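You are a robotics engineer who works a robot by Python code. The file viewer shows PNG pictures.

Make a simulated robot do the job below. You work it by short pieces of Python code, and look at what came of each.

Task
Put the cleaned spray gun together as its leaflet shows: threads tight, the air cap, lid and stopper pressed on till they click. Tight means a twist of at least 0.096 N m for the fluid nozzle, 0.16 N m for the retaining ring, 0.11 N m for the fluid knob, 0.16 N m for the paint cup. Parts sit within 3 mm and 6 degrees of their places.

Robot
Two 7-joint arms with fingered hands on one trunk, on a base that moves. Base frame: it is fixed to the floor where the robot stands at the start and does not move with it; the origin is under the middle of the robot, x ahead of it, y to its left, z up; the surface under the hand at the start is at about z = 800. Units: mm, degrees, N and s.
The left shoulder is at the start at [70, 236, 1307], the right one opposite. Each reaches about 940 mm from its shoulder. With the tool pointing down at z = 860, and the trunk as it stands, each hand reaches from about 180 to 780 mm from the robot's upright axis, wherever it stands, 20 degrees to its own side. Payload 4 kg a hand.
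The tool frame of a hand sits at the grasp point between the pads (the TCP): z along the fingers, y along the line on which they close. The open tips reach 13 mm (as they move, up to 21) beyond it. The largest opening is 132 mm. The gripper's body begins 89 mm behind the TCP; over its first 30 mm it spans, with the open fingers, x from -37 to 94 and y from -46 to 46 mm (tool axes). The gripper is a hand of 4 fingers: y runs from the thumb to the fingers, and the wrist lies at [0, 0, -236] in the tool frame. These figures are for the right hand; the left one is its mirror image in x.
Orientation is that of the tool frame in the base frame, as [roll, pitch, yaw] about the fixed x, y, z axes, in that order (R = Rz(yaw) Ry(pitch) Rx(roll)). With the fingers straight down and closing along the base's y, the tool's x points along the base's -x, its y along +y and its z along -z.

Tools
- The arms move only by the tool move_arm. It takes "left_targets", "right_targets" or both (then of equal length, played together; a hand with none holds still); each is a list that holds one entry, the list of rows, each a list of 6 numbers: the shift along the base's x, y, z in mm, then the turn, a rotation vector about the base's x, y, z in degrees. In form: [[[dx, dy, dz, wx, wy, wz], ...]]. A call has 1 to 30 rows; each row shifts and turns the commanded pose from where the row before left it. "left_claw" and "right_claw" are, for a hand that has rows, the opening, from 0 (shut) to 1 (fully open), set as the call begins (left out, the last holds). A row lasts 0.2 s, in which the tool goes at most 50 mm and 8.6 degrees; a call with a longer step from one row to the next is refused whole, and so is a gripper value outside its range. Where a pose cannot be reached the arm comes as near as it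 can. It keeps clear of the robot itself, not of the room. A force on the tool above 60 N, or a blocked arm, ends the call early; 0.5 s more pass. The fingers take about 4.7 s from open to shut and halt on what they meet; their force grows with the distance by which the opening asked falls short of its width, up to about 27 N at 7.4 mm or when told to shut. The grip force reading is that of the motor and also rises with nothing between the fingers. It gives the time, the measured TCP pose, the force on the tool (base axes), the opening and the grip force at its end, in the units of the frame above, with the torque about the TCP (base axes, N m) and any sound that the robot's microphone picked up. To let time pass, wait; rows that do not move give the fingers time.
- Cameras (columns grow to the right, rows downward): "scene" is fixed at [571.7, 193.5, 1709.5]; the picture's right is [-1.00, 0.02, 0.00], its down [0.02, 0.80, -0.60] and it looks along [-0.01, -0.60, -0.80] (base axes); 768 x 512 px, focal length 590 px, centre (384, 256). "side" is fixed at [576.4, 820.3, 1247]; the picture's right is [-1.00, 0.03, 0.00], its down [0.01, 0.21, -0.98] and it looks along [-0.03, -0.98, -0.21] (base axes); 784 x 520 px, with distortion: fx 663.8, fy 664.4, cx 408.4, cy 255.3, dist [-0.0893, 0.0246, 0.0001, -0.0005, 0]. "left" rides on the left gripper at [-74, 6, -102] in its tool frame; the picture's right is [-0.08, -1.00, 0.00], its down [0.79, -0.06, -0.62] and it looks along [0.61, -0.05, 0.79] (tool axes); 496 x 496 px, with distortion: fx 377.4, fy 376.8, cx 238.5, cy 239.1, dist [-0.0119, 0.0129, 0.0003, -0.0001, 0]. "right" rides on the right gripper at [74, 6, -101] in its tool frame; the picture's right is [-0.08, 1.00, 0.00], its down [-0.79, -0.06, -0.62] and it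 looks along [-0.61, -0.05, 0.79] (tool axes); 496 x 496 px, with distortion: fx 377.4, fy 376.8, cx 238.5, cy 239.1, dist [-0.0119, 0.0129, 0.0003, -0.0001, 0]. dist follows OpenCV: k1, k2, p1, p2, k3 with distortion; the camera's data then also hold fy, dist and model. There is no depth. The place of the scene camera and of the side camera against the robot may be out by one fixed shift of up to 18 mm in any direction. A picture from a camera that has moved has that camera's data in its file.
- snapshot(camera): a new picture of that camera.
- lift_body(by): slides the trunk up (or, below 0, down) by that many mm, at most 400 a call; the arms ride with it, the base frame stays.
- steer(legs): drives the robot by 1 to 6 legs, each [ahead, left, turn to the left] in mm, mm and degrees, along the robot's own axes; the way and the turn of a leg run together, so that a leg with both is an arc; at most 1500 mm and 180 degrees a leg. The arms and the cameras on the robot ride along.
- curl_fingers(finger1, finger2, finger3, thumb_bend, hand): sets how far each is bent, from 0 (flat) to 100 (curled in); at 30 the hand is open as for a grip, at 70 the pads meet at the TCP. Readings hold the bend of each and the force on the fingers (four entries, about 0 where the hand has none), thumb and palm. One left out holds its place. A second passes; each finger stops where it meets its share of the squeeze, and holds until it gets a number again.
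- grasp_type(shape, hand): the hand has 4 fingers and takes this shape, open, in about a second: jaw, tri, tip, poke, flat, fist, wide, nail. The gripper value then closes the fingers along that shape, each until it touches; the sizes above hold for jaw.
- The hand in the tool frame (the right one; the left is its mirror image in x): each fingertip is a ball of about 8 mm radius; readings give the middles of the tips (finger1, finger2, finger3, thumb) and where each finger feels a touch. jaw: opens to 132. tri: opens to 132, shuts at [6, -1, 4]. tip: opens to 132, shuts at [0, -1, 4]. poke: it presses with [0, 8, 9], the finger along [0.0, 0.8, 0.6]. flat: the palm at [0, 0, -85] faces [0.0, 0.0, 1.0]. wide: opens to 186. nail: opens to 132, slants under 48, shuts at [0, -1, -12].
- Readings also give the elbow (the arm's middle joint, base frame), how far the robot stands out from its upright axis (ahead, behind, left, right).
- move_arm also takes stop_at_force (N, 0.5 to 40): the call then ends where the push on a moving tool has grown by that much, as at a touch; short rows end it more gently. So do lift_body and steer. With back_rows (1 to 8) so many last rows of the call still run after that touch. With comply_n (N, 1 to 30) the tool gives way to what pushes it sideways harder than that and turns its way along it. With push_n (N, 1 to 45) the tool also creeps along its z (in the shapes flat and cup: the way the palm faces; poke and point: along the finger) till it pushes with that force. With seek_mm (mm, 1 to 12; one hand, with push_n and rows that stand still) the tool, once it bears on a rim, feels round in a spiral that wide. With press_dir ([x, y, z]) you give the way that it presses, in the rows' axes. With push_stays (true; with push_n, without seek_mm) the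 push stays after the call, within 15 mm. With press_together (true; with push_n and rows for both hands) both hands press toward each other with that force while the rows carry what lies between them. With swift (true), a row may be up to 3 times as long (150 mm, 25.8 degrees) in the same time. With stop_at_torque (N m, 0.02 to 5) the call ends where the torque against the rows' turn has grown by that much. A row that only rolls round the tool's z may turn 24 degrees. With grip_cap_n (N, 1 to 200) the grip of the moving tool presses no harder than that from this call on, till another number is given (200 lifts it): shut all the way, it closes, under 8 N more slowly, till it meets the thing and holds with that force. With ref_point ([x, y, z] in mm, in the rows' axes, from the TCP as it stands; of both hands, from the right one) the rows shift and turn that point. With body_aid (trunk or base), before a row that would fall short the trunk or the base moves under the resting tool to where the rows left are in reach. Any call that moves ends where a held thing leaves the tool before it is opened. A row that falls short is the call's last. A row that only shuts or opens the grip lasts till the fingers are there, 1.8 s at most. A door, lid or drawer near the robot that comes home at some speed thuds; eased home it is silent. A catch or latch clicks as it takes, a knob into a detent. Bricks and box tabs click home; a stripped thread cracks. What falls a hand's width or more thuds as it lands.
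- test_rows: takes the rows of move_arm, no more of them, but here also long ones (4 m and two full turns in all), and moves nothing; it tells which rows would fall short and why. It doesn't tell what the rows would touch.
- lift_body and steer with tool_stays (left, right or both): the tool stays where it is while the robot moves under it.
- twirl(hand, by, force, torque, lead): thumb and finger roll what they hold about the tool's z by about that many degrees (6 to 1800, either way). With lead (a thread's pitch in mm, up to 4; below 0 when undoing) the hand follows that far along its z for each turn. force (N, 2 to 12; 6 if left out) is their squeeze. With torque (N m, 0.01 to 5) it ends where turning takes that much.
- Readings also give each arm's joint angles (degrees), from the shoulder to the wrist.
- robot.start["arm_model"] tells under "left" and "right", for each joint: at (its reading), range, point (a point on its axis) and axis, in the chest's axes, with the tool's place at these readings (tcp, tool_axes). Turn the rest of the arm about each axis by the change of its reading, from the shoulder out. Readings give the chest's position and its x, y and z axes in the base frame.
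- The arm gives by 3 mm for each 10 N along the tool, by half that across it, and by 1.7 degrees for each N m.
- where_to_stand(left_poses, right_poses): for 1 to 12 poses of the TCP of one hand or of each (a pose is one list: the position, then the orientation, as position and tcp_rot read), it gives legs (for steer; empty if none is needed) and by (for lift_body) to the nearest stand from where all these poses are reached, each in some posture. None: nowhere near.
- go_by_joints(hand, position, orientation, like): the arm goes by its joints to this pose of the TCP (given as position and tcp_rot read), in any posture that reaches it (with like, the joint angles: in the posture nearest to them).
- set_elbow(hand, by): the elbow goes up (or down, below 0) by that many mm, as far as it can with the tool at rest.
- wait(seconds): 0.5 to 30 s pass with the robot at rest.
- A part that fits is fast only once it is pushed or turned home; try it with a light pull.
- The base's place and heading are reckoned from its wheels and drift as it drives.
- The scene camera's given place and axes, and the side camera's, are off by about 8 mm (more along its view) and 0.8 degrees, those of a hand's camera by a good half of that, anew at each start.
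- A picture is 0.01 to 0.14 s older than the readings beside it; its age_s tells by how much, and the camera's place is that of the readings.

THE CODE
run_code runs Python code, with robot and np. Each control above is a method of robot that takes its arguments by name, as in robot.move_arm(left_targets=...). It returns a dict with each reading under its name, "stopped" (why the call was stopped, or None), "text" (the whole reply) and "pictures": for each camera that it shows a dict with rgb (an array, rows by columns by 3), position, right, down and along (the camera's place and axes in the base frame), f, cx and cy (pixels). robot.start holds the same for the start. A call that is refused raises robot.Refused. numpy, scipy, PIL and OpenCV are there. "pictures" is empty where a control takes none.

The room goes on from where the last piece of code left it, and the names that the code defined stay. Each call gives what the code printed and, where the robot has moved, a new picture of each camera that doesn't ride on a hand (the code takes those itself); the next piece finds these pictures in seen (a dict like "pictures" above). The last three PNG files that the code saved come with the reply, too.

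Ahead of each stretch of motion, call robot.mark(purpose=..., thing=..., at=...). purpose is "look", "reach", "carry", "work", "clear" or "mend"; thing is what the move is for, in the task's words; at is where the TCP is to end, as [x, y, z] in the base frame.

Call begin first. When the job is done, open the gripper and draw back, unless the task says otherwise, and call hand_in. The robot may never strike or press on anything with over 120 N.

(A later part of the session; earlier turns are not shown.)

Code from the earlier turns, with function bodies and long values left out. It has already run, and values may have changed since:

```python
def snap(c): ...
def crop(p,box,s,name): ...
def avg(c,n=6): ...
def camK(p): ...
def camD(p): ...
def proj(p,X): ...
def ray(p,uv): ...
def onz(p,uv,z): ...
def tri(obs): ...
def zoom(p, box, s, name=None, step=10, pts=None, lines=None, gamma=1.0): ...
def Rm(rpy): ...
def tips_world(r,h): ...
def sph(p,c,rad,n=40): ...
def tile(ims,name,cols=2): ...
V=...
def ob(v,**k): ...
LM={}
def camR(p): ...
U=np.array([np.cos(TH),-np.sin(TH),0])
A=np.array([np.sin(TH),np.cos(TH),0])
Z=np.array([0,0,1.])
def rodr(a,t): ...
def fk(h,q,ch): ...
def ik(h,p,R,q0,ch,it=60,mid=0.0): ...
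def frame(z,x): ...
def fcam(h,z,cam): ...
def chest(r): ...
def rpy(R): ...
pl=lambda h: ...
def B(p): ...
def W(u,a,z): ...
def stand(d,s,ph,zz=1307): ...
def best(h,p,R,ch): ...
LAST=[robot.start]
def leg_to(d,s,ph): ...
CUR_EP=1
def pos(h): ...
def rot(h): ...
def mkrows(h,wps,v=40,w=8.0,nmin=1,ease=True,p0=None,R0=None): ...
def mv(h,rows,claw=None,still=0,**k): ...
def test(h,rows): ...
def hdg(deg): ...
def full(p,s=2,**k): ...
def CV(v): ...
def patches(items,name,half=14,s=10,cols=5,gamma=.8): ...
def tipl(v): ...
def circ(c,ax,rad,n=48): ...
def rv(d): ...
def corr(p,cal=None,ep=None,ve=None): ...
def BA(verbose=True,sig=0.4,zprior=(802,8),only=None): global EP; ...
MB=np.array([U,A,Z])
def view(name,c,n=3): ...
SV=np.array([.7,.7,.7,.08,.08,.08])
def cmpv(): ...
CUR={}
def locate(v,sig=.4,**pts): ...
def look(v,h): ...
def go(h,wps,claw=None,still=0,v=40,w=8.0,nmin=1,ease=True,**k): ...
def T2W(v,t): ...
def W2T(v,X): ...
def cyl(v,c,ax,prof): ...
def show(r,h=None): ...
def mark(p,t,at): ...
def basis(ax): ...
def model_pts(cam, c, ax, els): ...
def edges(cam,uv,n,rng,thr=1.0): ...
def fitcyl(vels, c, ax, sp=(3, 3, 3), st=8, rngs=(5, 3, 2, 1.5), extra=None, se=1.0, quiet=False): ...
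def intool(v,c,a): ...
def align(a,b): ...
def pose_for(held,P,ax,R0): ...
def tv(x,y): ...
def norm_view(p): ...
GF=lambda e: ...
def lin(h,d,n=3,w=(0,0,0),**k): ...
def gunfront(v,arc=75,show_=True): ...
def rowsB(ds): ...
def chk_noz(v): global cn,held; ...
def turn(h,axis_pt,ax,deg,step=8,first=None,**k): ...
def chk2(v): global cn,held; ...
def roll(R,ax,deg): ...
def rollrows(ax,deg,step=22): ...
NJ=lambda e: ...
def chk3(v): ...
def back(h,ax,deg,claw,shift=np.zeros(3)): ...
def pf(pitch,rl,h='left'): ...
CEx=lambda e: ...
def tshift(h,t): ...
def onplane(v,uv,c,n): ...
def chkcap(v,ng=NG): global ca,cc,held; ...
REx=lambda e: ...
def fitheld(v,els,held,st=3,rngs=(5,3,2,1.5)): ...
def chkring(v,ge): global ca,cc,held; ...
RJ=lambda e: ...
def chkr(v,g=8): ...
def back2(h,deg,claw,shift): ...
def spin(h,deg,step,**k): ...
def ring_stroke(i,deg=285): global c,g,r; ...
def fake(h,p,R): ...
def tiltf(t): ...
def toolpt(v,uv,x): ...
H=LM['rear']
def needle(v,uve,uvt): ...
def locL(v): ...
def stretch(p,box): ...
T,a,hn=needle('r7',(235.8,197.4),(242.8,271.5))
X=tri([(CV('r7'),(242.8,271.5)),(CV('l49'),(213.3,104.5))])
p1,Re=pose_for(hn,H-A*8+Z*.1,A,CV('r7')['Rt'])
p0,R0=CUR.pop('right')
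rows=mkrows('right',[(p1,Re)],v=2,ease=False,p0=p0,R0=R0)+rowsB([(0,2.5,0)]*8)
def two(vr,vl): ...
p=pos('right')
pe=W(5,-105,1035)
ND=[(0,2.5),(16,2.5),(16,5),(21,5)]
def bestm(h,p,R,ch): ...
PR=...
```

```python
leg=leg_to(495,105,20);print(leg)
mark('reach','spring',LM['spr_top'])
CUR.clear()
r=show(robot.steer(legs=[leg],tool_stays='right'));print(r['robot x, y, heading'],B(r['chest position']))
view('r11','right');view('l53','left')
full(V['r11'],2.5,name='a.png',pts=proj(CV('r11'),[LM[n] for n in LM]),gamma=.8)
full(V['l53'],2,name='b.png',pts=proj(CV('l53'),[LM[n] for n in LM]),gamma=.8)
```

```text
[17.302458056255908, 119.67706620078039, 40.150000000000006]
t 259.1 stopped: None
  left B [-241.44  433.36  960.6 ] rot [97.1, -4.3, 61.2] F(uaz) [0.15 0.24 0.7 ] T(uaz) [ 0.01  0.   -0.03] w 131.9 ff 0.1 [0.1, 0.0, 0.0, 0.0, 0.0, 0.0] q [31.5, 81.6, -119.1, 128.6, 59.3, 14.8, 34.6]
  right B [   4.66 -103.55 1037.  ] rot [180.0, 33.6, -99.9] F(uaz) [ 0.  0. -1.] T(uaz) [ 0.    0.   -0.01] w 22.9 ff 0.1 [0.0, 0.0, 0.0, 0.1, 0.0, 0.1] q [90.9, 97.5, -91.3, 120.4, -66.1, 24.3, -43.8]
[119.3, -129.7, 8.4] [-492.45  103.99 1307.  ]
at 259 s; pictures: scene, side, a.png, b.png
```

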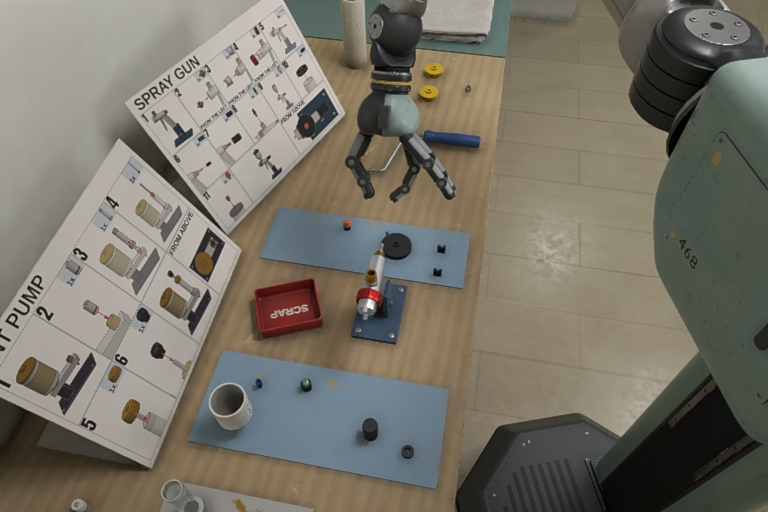

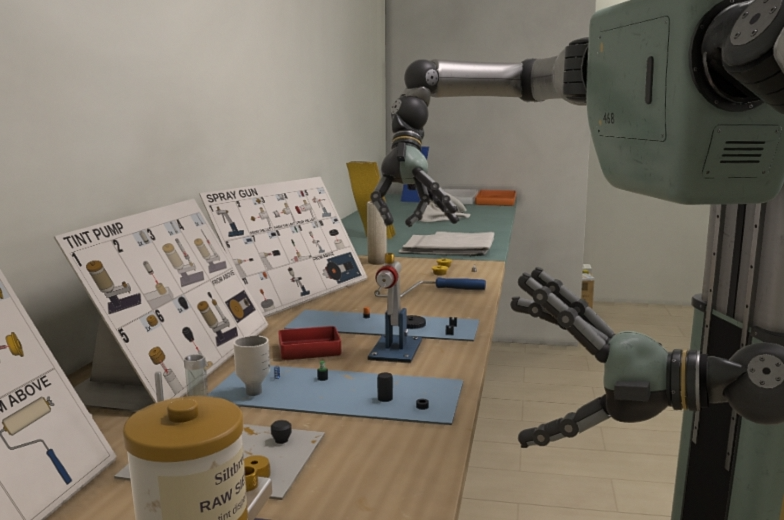

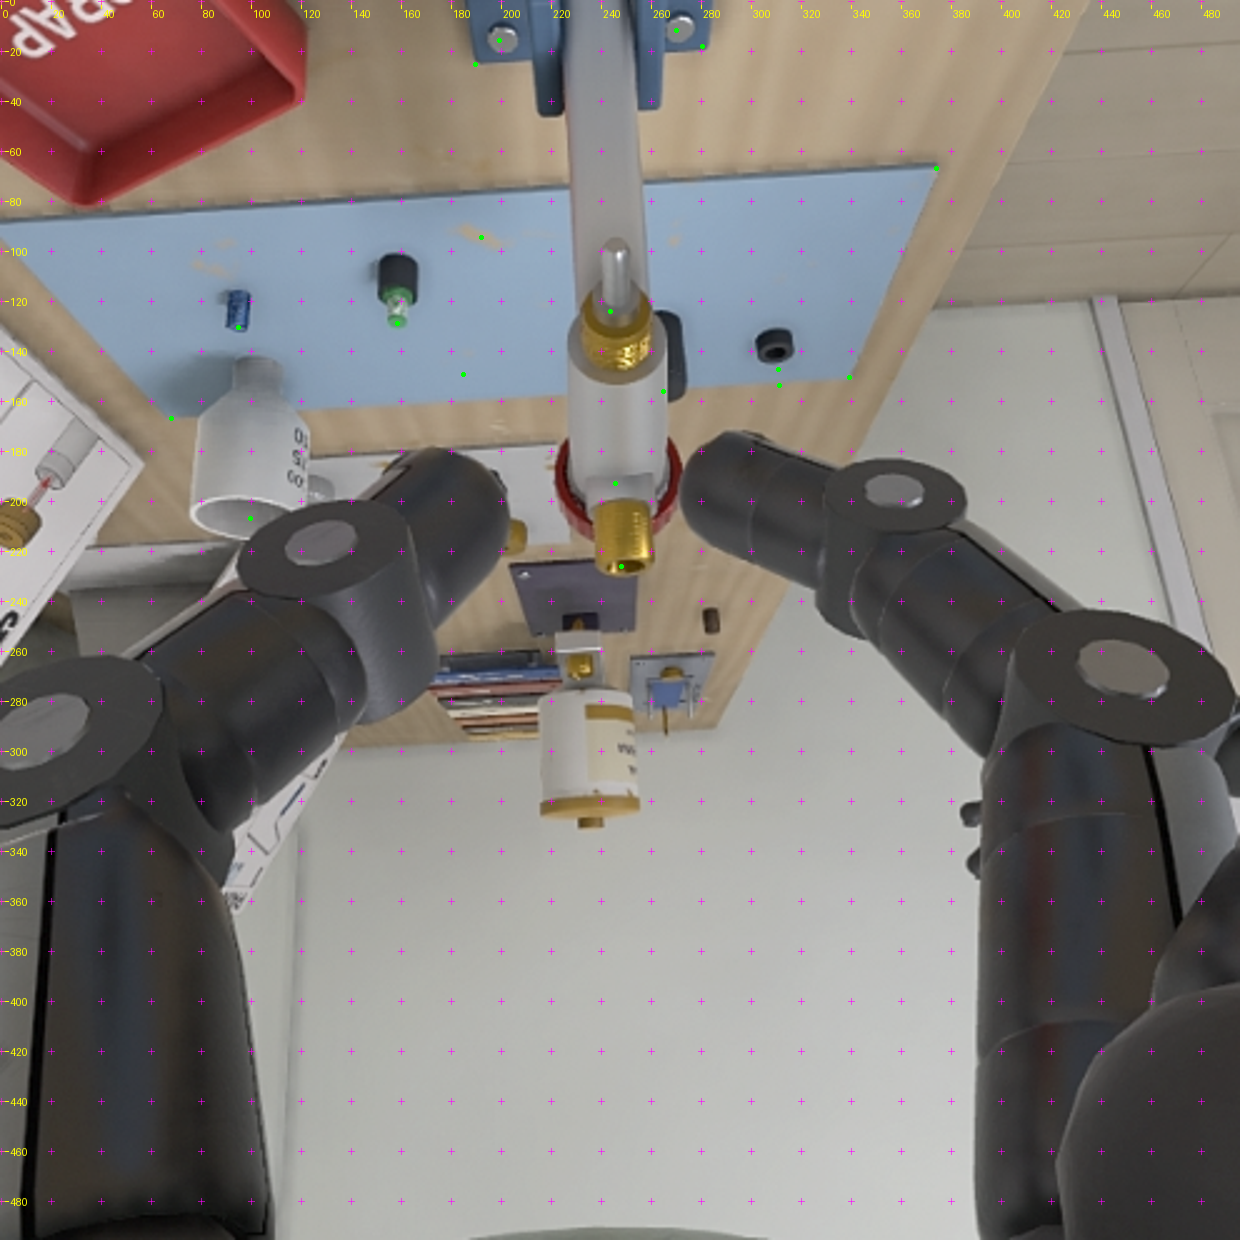

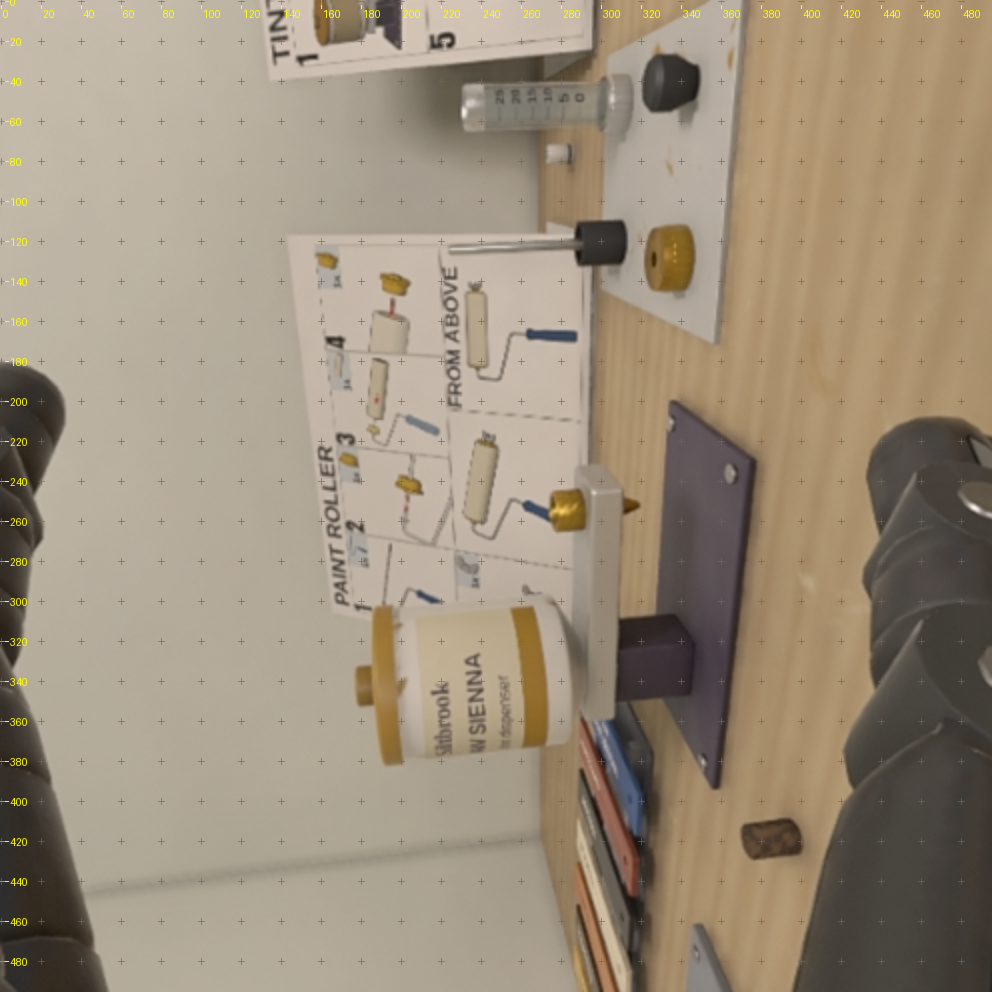

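```python
print({k:np.round(B(v),1).tolist() for k,v in LM.items()})
print(B(pos('right')), np.round(MB@rot('right'),3) if MB.shape==(3,3) else MB)
print(CUR.keys())
```

```text
{'pl_FR': [-39.7, 30.0, 805.9], 'pl_FL': [38.6, 30.9, 806.3], 'pl_BR': [-39.4, -87.9, 807.3], 'bolt_FR': [-29.7, 19.3, 810.2], 'bolt_BR': [-29.6, -76.7, 810.6], 'bolt_FL': [28.9, 19.3, 809.5], 'ring': [81.3, -150.9, 819.4], 'stop': [99.6, -203.5, 824.6], 'lid': [-4.2, -173.2, 818.8], 'ntip': [-90.6, -114.1, 819.6], 'nend': [-90.9, -213.5, 819.2], 'front': [-0.7, 47.0, 959.9], 'inlet': [-0.7, 23.2, 995.9], 'mR_fr': [250.3, -232.8, 803.4], 'mR_fl': [249.2, -103.4, 803.4], 'mL_fl': [247.6, 257.0, 803.4], 'mL_fr': [249.1, 97.3, 803.3], 'mL_nl': [-140.9, 255.8, 803.4], 'washer': [120.3, -389.5, 806.2], 'noz_tip': [-91.0, 211.5, 832.1], 'knob_top': [-29.8, 193.4, 842.5], 'cap_top': [69.6, 197.5, 823.2], 'fil_top': [89.3, 137.0, 833.7], 'spr_top': [165.2, 148.7, 822.1], 'cup_top': [179.3, 212.3, 889.2], 'st1': [49.4, 121.2, 803.5], 'st2': [-33.8, -214.1, 803.5], 'mL_nr': [-140.7, 96.7, 803.3], 'mR_nl': [-140.3, -104.1, 803.3], 'mR_nr': [-140.1, -233.4, 803.3], 'bolt_BL': [28.4, -76.5, 810.3], 'noz_c': [-91.3, 211.4, 823.0], 'rear': [-0.6, -40.5, 959.9]}
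[   4.66 -103.55 1037.  ] [[ 0.03 -1.   -0.02]
 [-0.83 -0.03  0.55]
 [-0.55  0.   -0.83]]
dict_keys([])
at 259 s; pictures: none, as the robot has not moved
```

```python
view('sc20','scene'); view('sd20','side'); view('r12','right')
full(V['sc20'],2,name='a.png'); full(V['sd20'],2,name='b.png'); full(V['r12'],2,name='c.png')
print(V['r12'].keys())
```

```text
dict_keys(['position', 'right', 'down', 'along', 'f', 'cx', 'cy', 'fy', 'dist', 'model', 'age_s', 'rgb', 'cam', 'ep', 'tcp', 'Rt', 'tips', 'tcp_fk', 'tcp_r', 'Rt_r', 'pos_raw', 'Rt_c', 'tcp_c', '_R'])
at 259 s; pictures: a.png, b.png, c.png
```

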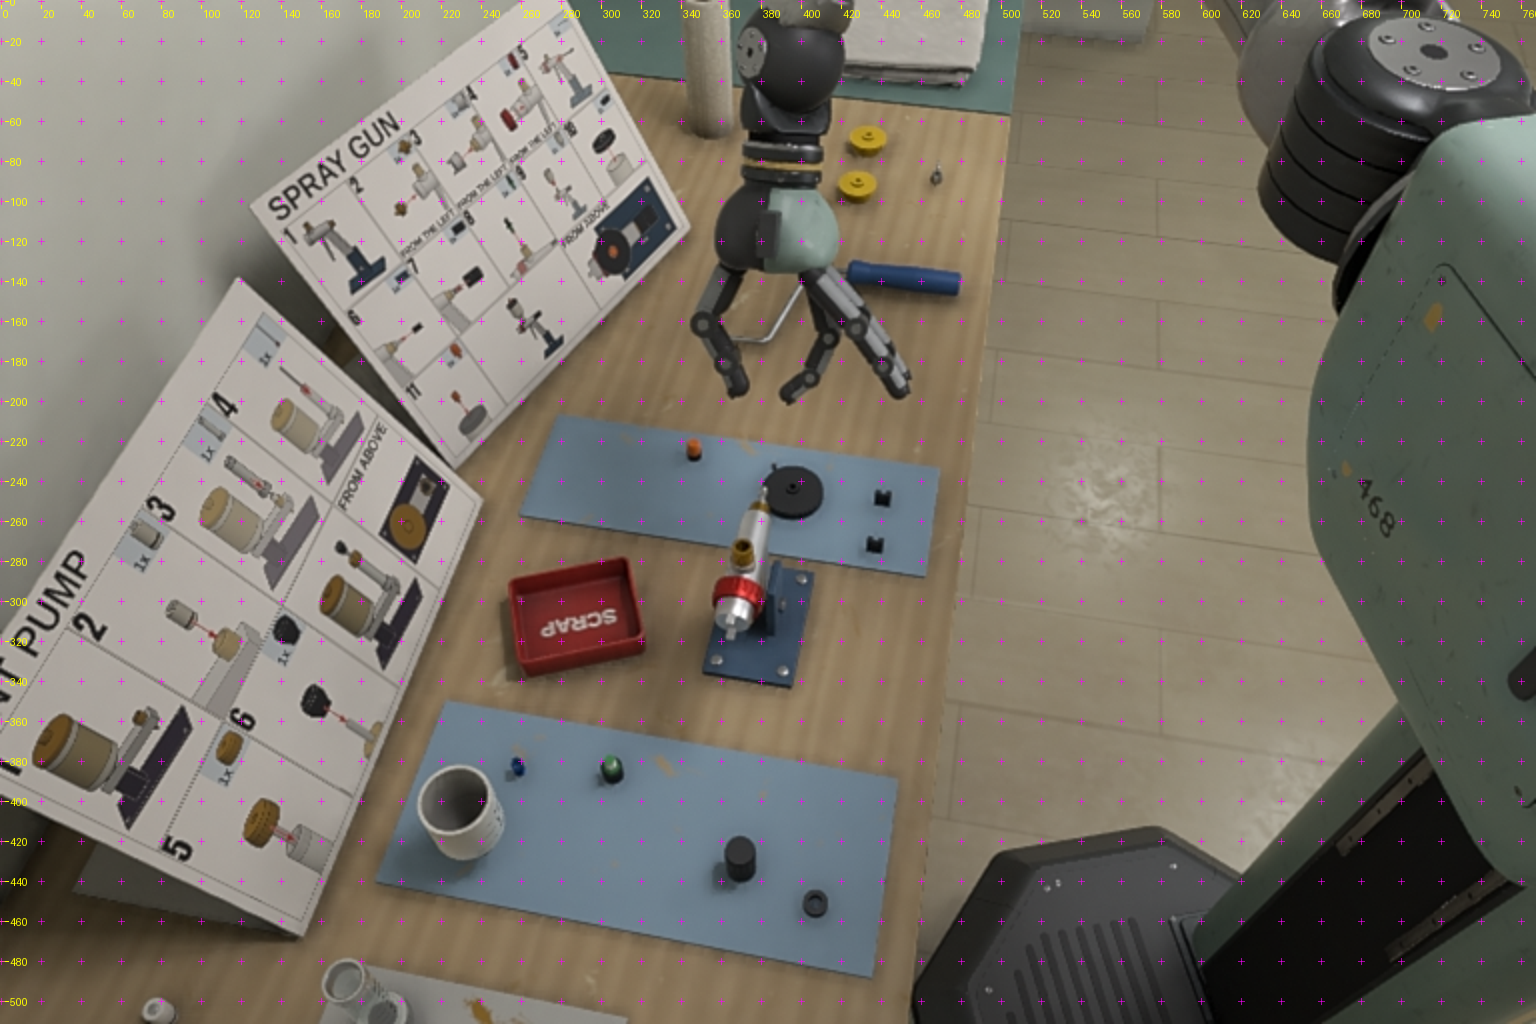

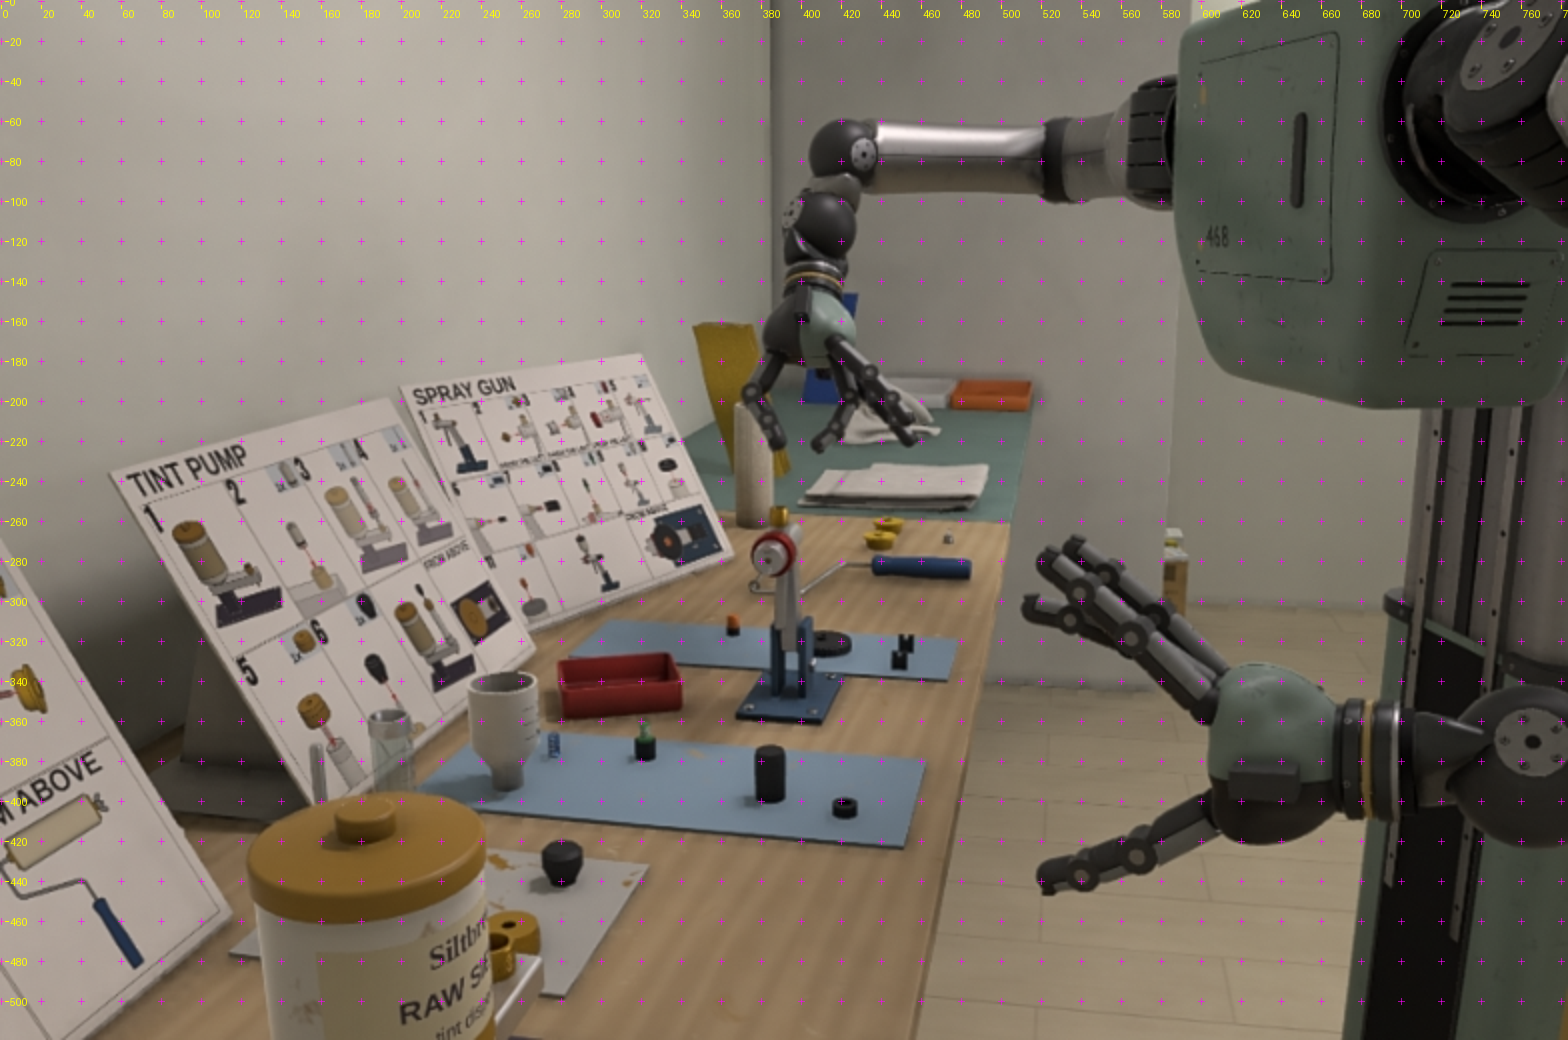

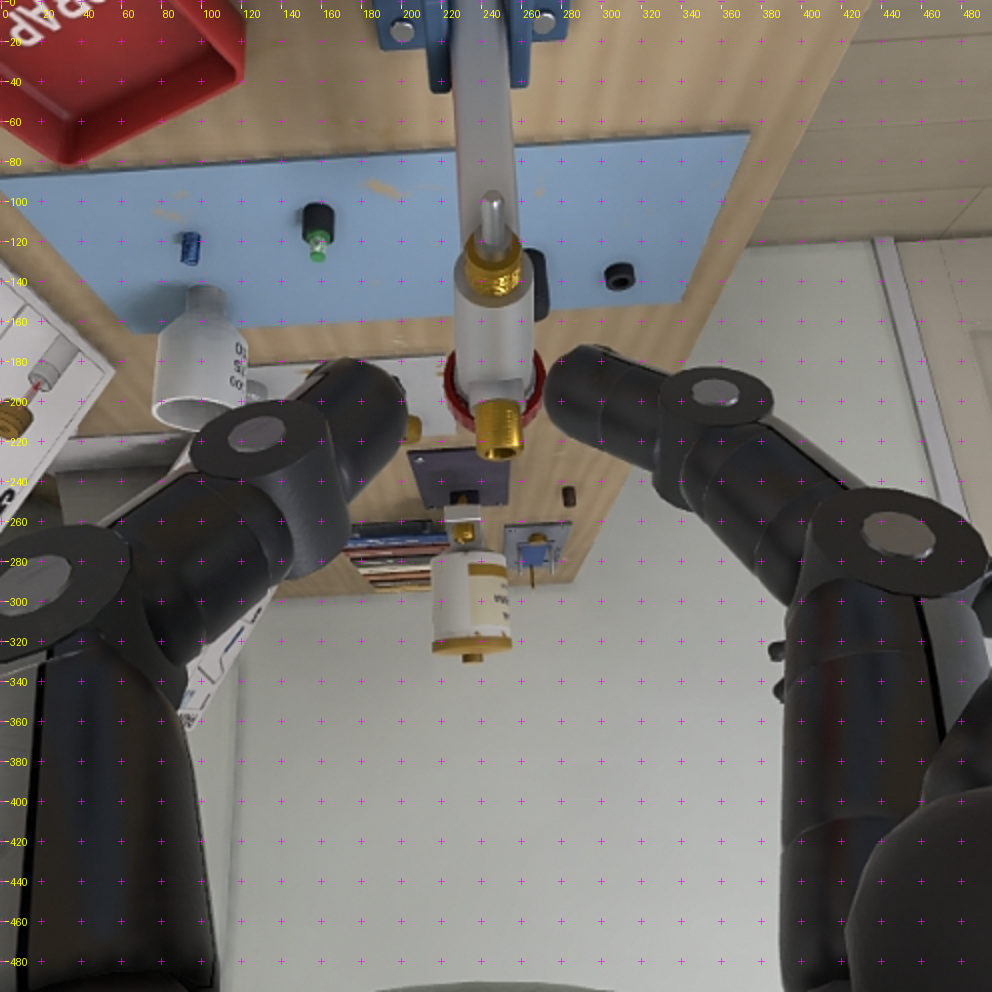

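```python
h='right'
Rs=fcam(h,-Z,0.152*U-0.988*A)
P=LM['spr_top']
rows=mkrows(h,[(W(130,20,1032),tiltf(12)),(W(165,138,950),Rs),(P+Z*42,Rs)])
test(h,rows)
p=pos(h)
for r_ in rows: p=p+np.array(r_[:3]); print(B(p))
```

```text
12 rows: every row is in reach
right fingertips at the last pose, as now bent (base frame): [[669.0, -235.0, 875.0], [753.0, -217.0, 858.0], [672.0, -190.0, 875.0], [793.0, -219.0, 860.0]]
[  22.44  -91.32 1036.94]
[  55.63  -66.19 1036.48]
[  84.81  -40.24 1035.57]
[ 108.94  -13.51 1034.22]
[ 126.98   13.93 1032.44]
[ 140.11   45.1  1026.01]
[ 151.84   81.87 1008.06]
[160.65 115.33 982.84]
[164.86 136.26 954.97]
[165.13 143.64 924.17]
[165.22 148.06 885.33]
[165.23 148.7  864.13]
at 259 s; pictures: scene, side
```

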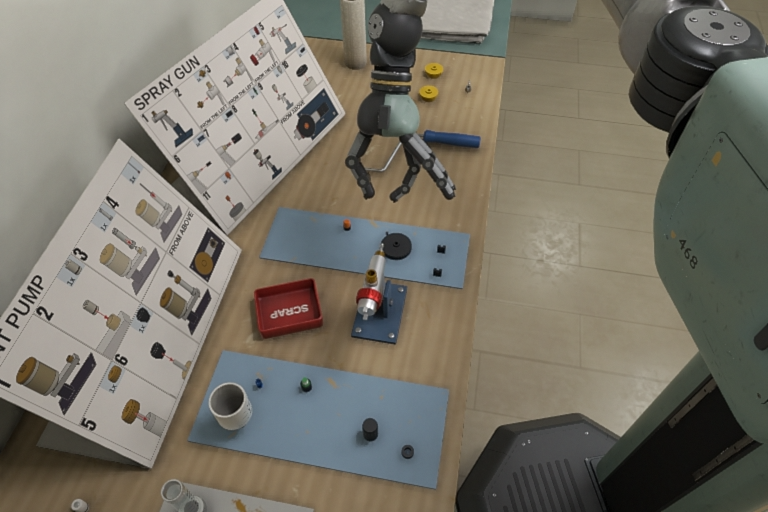

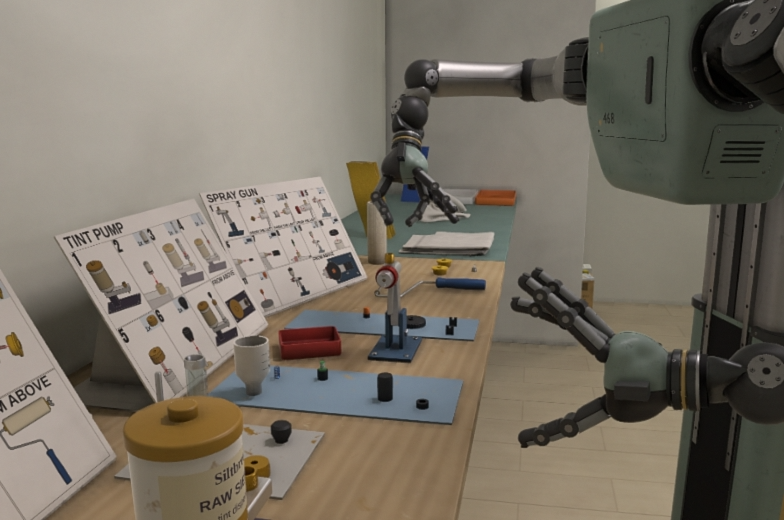

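```python
mark('reach','spring',P)
r=mv(h,rows,still=2)
c=look('r13',h)
sp_prof=[(0,4.5),(-18.5,4.5)]
full(V['r13'],2,name='a.png',pts=proj(c,np.array(list(LM.values()))))
uv=proj(c,P[None])[0]; print(uv)
zoom(V['r13'],(uv[0]-40,uv[1]-45,uv[0]+40,uv[1]+30),12,'b.png',lines=cyl('r13',P,Z,sp_prof),gamma=.7)
```

```text
t 262.0 stopped: None
  * right_mean force : [0.48, -0.15, -0.36]
  * right joints allow a turn about the tool's z of : [220.0, -160.0]
  right B [164.8  148.61 864.7 ] rot [-179.8, -0.1, -93.1] F(uaz) [-0.51 -0.    0.7 ] T(uaz) [ 0.03 -0.01 -0.02] w 22.9 ff 0.0 [0.0, 0.0, 0.0, 0.0, 0.0, 0.0] q [90.6, 18.8, -120.1, 64.3, -62.7, 12.8, -30.2]
   meanF(uaz) [ 0.5  -0.05 -0.36]
r13 tcp [164.49 147.47 864.48] x [0.153, -0.988, 0.001] z [0.003, -0.001, -1.0]
[234.17 155.26]
at 262 s; pictures: scene, side, a.png, b.png
```

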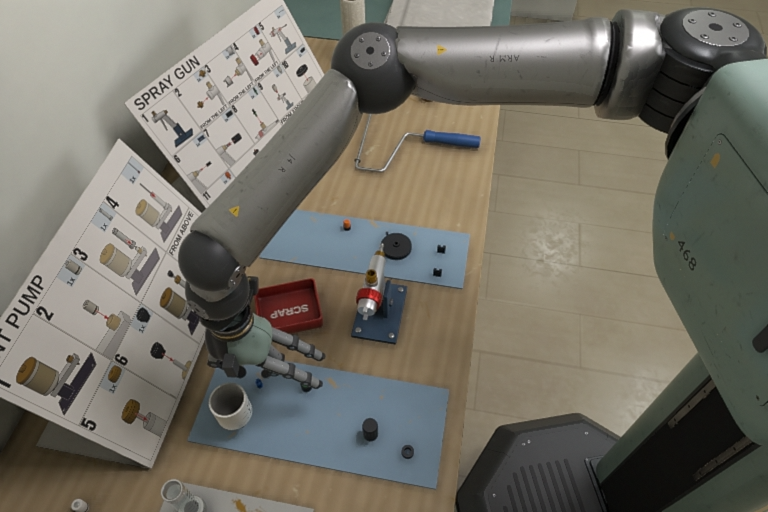

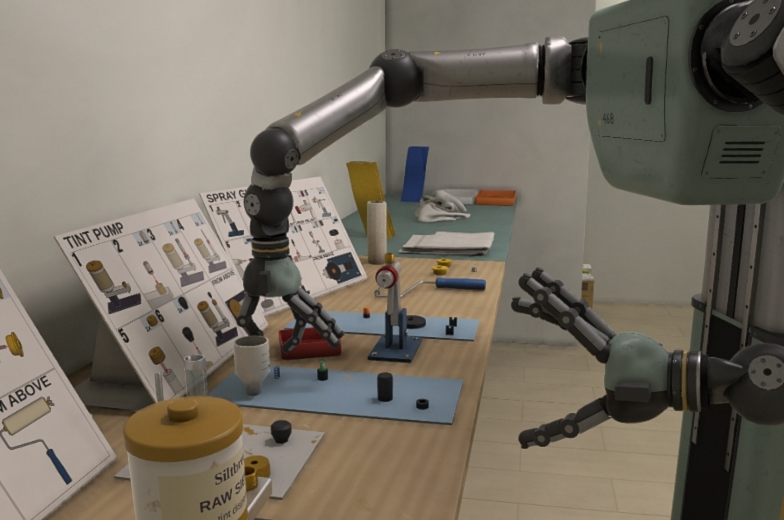

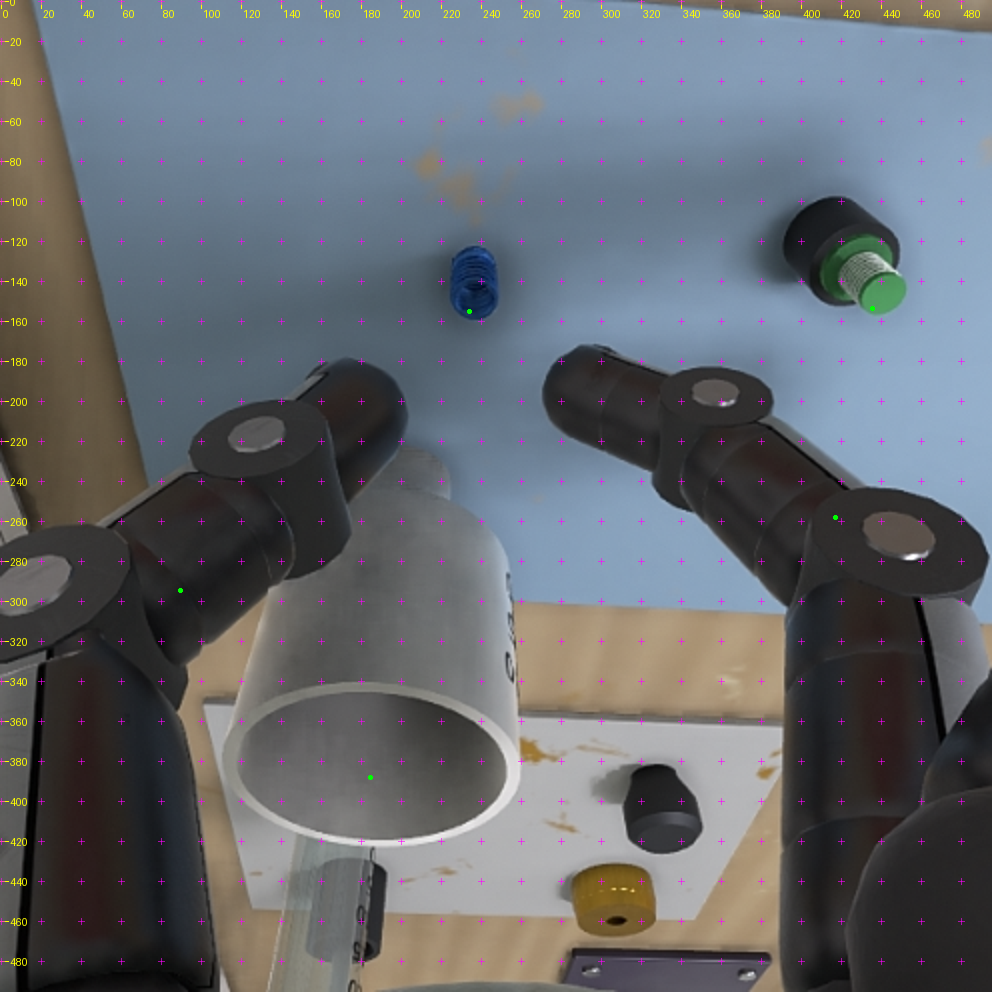

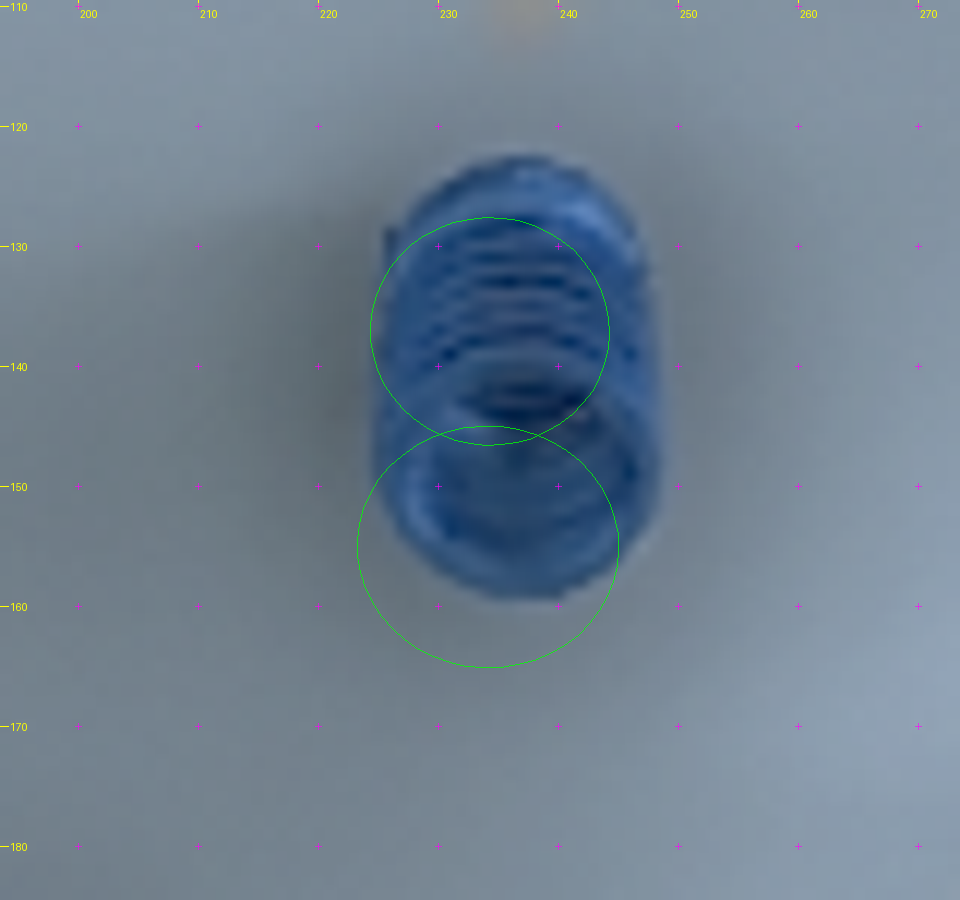

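```python
print(SV,CUR_EP)
cs,_,es,p1=fitcyl({'r13':lambda e:[('c',0,e[0],0,360),('c',-18.6,e[0],0,360),('s',-17,-2,e[0],1),('s',-17,-2,e[0],-1)]},P-2.5*A-U,Z,sp=(3,3,.01),st=.01,extra=[4.8],rngs=(2,1.5,1))
cf,_,ef,p2=fitcyl({'r13':lambda e:[('c',0,e[0],0,360)]},onz(c,(440.5,144.3),LM['fil_top'][2]),Z,sp=(3,3,.01),st=.01,extra=[4.5],rngs=(2,1.5,1))
cc,_,ec,p3=fitcyl({'r13':lambda e:[('c',0,e[0],0,360),('c',0,e[1],0,360)]},LM['cup_top']-2.5*A-U,Z,sp=(3,3,3),st=.01,extra=[26.5,24])
for a_,n in((cs,'spr_top'),(cf,'fil_top'),(cc,'cup_top')): print(n,MB@(a_-LM[n]))
tile([zoom(V['r13'],(205,110,265,170),10,pts=p1['r13'],gamma=.7),zoom(V['r13'],(385,90,460,165),8,pts=p2['r13'],gamma=.7),zoom(V['r13'],(100,300,270,470),3.5,pts=p3['r13'],step=20)],'a.png',cols=3)
```

```text
[0.7  0.7  0.7  0.08 0.08 0.08] 1
fit c [164.46 145.88 822.13] ax [-0.0, -0.0, 1.0] extra [4.76] sd [0.04 0.05 0.01 0.01 0.01 0.03] med 0.31 n 84
fit c [ 88.55 133.89 833.74] ax [0.0, -0.0, 1.0] extra [4.33] sd [0.06 0.06 0.01 0.01 0.01 0.04] med 0.3 n 42
fit c [178.74 210.17 889.78] ax [-0.0, -0.0, 1.0] extra [24.75 24.74] sd [0.19 2.53 1.49 0.01 0.01 0.48 0.48] med 0.02 n 88
spr_top [-0.77 -2.82 -0.  ]
fil_top [-0.71 -3.06  0.  ]
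cup_top [-0.55 -2.16  0.57]
at 262 s; pictures: a.png
```

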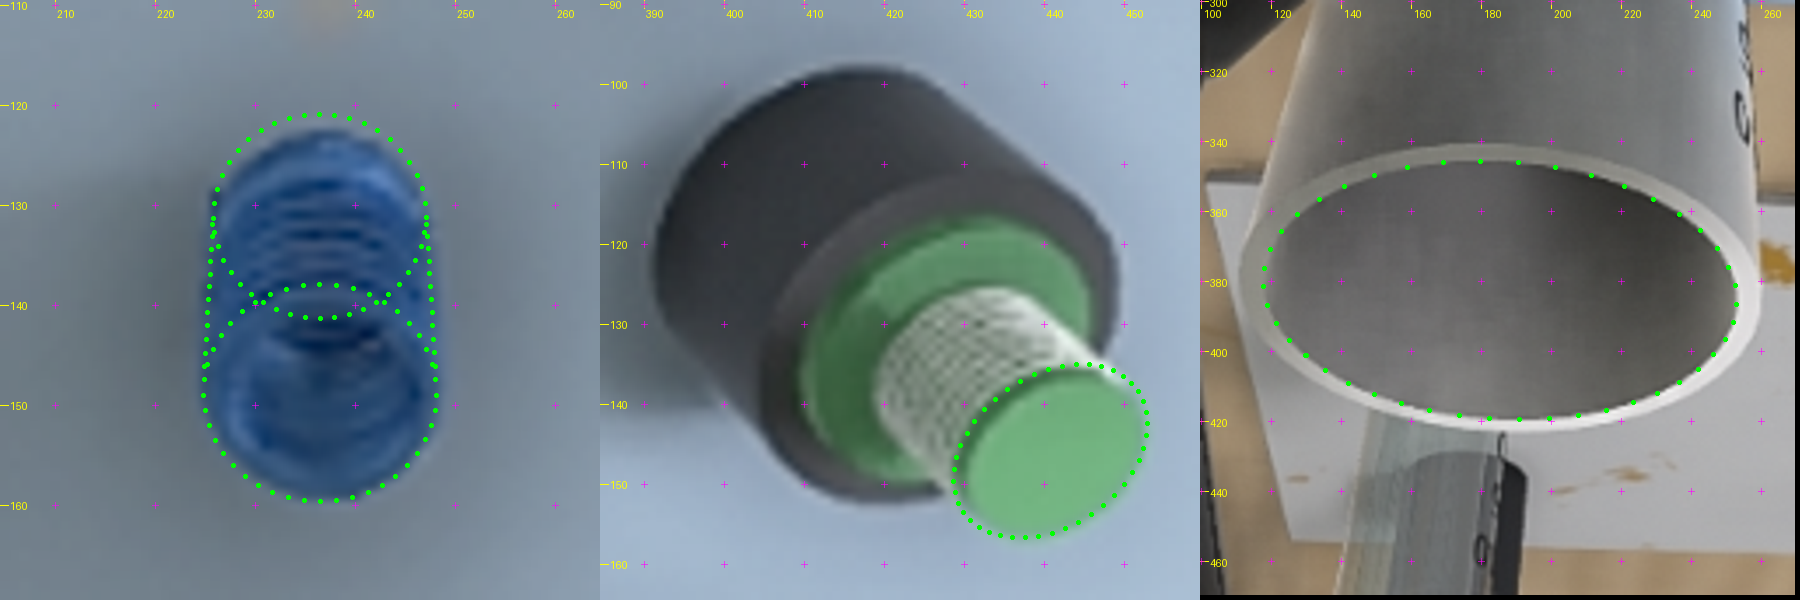

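```python
DR=0.7*U+2.2*A
def pos(h): return np.array(LAST[0][h+'_position'],float)+DR
def view(name,c,n=3):
    p=avg(c,n); p.update(cam=c,ep=CUR_EP); r=LAST[0]
    if c in('left','right'):
        p['position']=np.array(p['position'])+DR; p['DR']=DR.copy()
        p['tcp']=np.array(r[c+'_position'])+DR; p['Rt']=Rm(r[c+'_tcp_rot']); p['tips']=np.array(r[c+'_fingertips']); p['tcp_fk']=fk(c,r[c+'_joint angles'],chest(r))[0]+DR; norm_view(p)
    V[name]=p; return p
def mark(p,t,at): robot.mark(purpose=p,thing=t,at=[float(round(x,1)) for x in np.array(at)-DR])
def show(r,h=None):
    LAST[0]=r
    print('t',r['t'],'stopped:',r['stopped'])
    known=set(robot.start.keys()); o={'left':'right','right':'left'}.get(h,'zzz')
    for k in r:
        if k not in known and not k.startswith(o): print('  *',k,':',r[k])
    for hh in ([h] if h else ['left','right']):
        print(' ',hh,'B',B(pos(hh)),'rot',r[hh+'_tcp_rot'],'F(uaz)',MB@r[hh+'_contact_force'],'T(uaz)',MB@r[hh+'_ft_torque'],'w',r[hh+'_gripper_width'],'ff',r[hh+'_finger_force'],r[hh+'_finger forces'],'q',r[hh+'_joint angles'])
        if hh+'_mean force' in r: print('   meanF(uaz)',MB@r[hh+'_mean force'])
    ex=[l for l in r['text'].split('\n') if l.split(':')[0] not in r]
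    if ex: print('  TEXT',ex)
    return r
c0=CV('r13'); uvs=proj(c0,np.array([cs,cf]))
view('r13',h); c=locate('r13',spr_top=uvs[0],fil_top=uvs[1])
r=go(h,[(P,Rs)],claw=19/132,v=14,still=2)
c=look('r14',h)
cs2,_,es,p1=fitcyl({'r14':lambda e:[('c',-.4,e[0],90,270),('c',-18,e[0],-90,90),('s',-17,-2,e[0],1),('s',-17,-2,e[0],-1)]},P,Z,sp=(3,3,.01),st=.01,extra=[4.8],rngs=(4,2,1.5,1))
intool('r14',cs2,Z); print(r['right_fingertips'])
zoom(V['r14'],(170,130,310,260),7,'a.png',pts=p1['r14'],gamma=.7)
```

```text
res {'fil_top': [-0.0, 0.3], 'spr_top': [0.0, -0.2]} ve [0.09 0.69 0.05] [-0.    0.01 -0.03]
r13 tcp [165.28 150.36 864.53] x [0.152, -0.988, 0.001] z [0.003, -0.001, -1.0]
t 263.7 stopped: None
  * right_mean force : [-0.07, -0.03, 0.17]
  * right joints allow a turn about the tool's z of : [230.0, -150.0]
  right B [166.09 148.48 820.6 ] rot [-179.8, -0.1, -93.1] F(uaz) [-0.28  0.35 -0.1 ] T(uaz) [-0.02 -0.   -0.02] w 18.7 ff 0.0 [0.1, 0.0, 0.1, 0.0, 0.0, 0.1] q [85.9, 16.8, -121.3, 59.2, -59.4, 12.3, -31.8]
   meanF(uaz) [-0.06 -0.04  0.17]
r14 tcp [166.54 148.32 821.14] x [0.153, -0.988, 0.002] z [0.003, -0.001, -1.0]
fit c [165.35 147.73 822.13] ax [-0.0, -0.0, 1.0] extra [4.41] sd [0.04 0.04 0.01 0.01 0.01 0.03] med 0.25 n 54
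  in tool [ 0.4   1.27 -0.99] tilt x,y deg [ 0.1  -0.14]
[[22.6, 102.3, -12.5], [0.1, 16.9, 5.6], [-22.8, 101.1, -9.8], [0.3, -19.9, 3.7]]
at 264 s; pictures: scene, side, a.png
```

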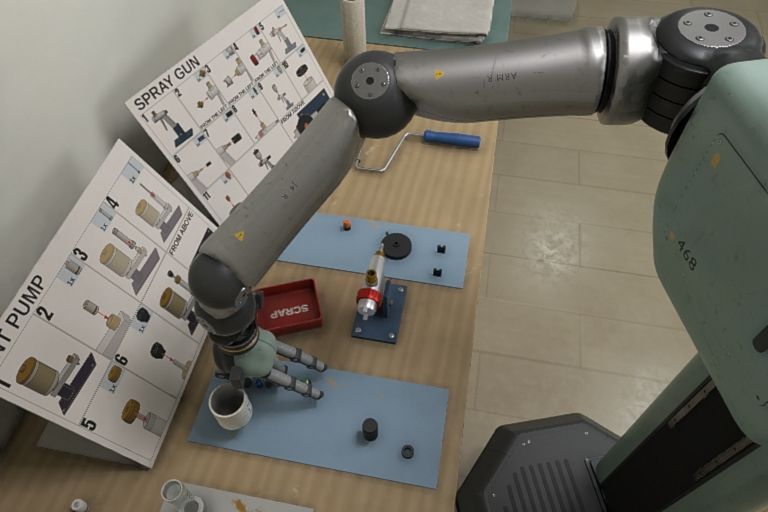

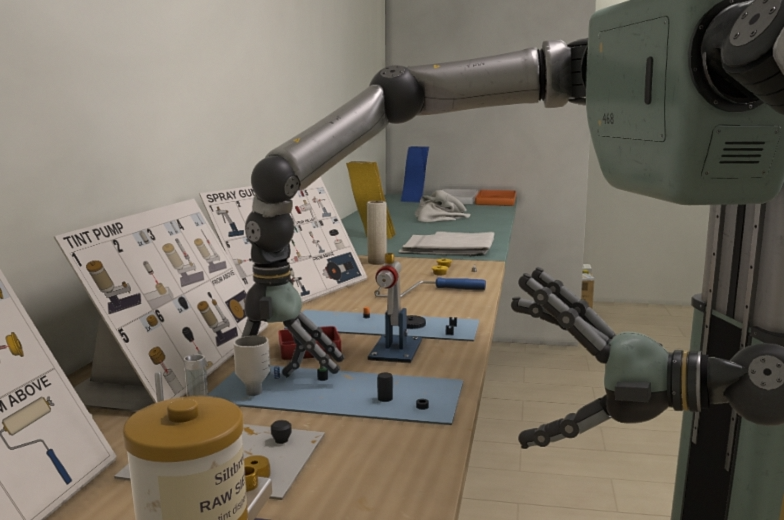

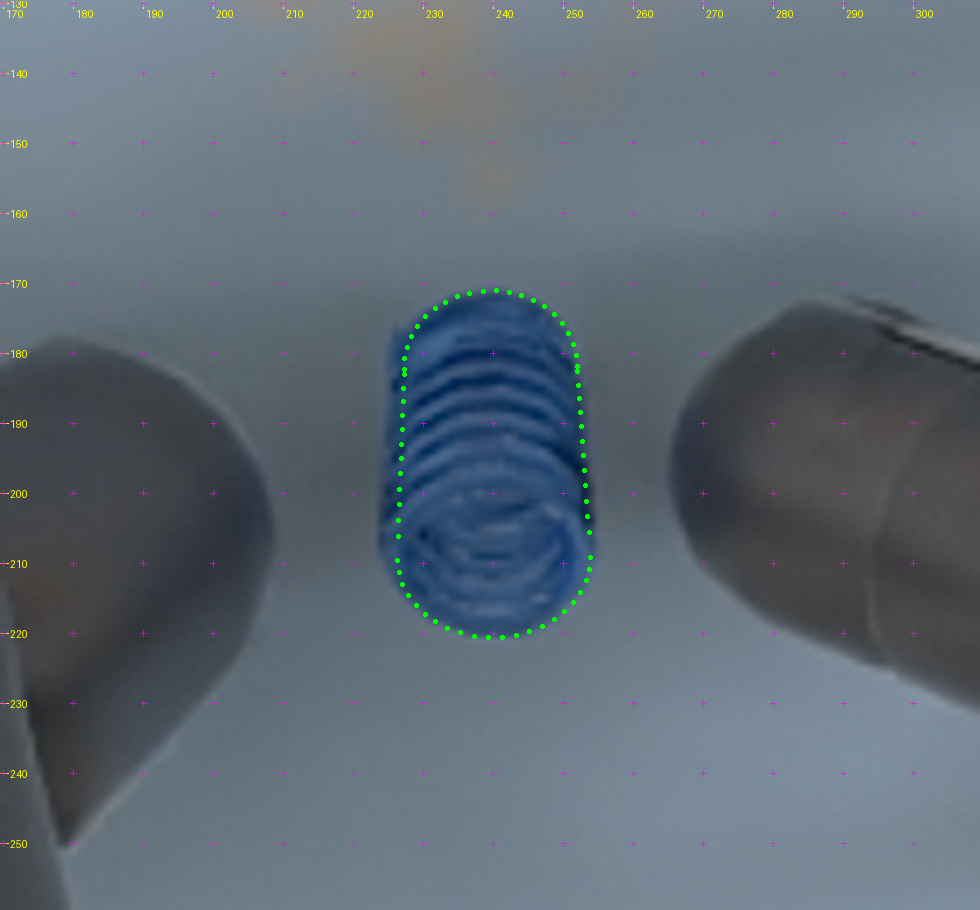

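```python
CUR.pop(h,None)
d=rot(h)@np.array([0.2,0.7,0])
r=mv(h,[list(d)+[0,0,0]],claw=0,still=3,grip_cap_n=10)
print(r['right_fingertips'],{k:r[k] for k in r if 'touch' in k and k.startswith('right')})
c=look('r15',h)
spe=[('c',-.7,4.75,90,270),('c',-17.6,4.75,-90,90),('s',-17,-2,4.8,1),('s',-17,-2,4.8,-1)]
cs2,ax_,es,p1=fitcyl({'r15':spe},cs2,Z,sp=(3,3,.01),st=3,rngs=(3,2,1.5,1))
held=intool('r15',cs2,ax_)
zoom(V['r15'],(170,130,310,260),7,'a.png',pts=p1['r15'],gamma=.7)
```

```text
t 265.8 stopped: None
  * right_mean force : [0.0, -0.03, -0.21]
  * right_touch : [None, [0.8, 4.2, 4.1], None, [0.1, -5.0, 3.5]]
  * right joints allow a turn about the tool's z of : [230.0, -150.0]
  right B [165.18 148.39 821.5 ] rot [-179.8, -0.1, -93.1] F(uaz) [-0.12  0.08 -0.5 ] T(uaz) [-0.02 -0.   -0.01] w 6.7 ff 9.9 [0.0, 8.6, 0.0, 0.0, 8.7, 0.0] q [86.0, 17.0, -121.2, 59.6, -59.5, 12.1, -31.7]
   meanF(uaz) [ 0.01 -0.03 -0.21]
[[23.7, 85.0, 1.2], [0.0, 10.2, 4.9], [-23.0, 86.5, -0.1], [0.3, -11.0, 3.0]] {'right_touch': [None, [0.8, 4.2, 4.1], None, [0.1, -5.0, 3.5]]}
r15 tcp [164.82 148.02 821.35] x [0.153, -0.988, 0.002] z [0.003, -0.001, -1.0]
fit c [165.23 147.85 822.13] ax [0.002, -0.046, 0.999] extra [] sd [0.07 0.12 0.01 0.36 0.51] med 0.26 n 44
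  in tool [ 0.23 -0.38 -0.78] tilt x,y deg [2.73 0.13]
at 266 s; pictures: scene, side, a.png
```

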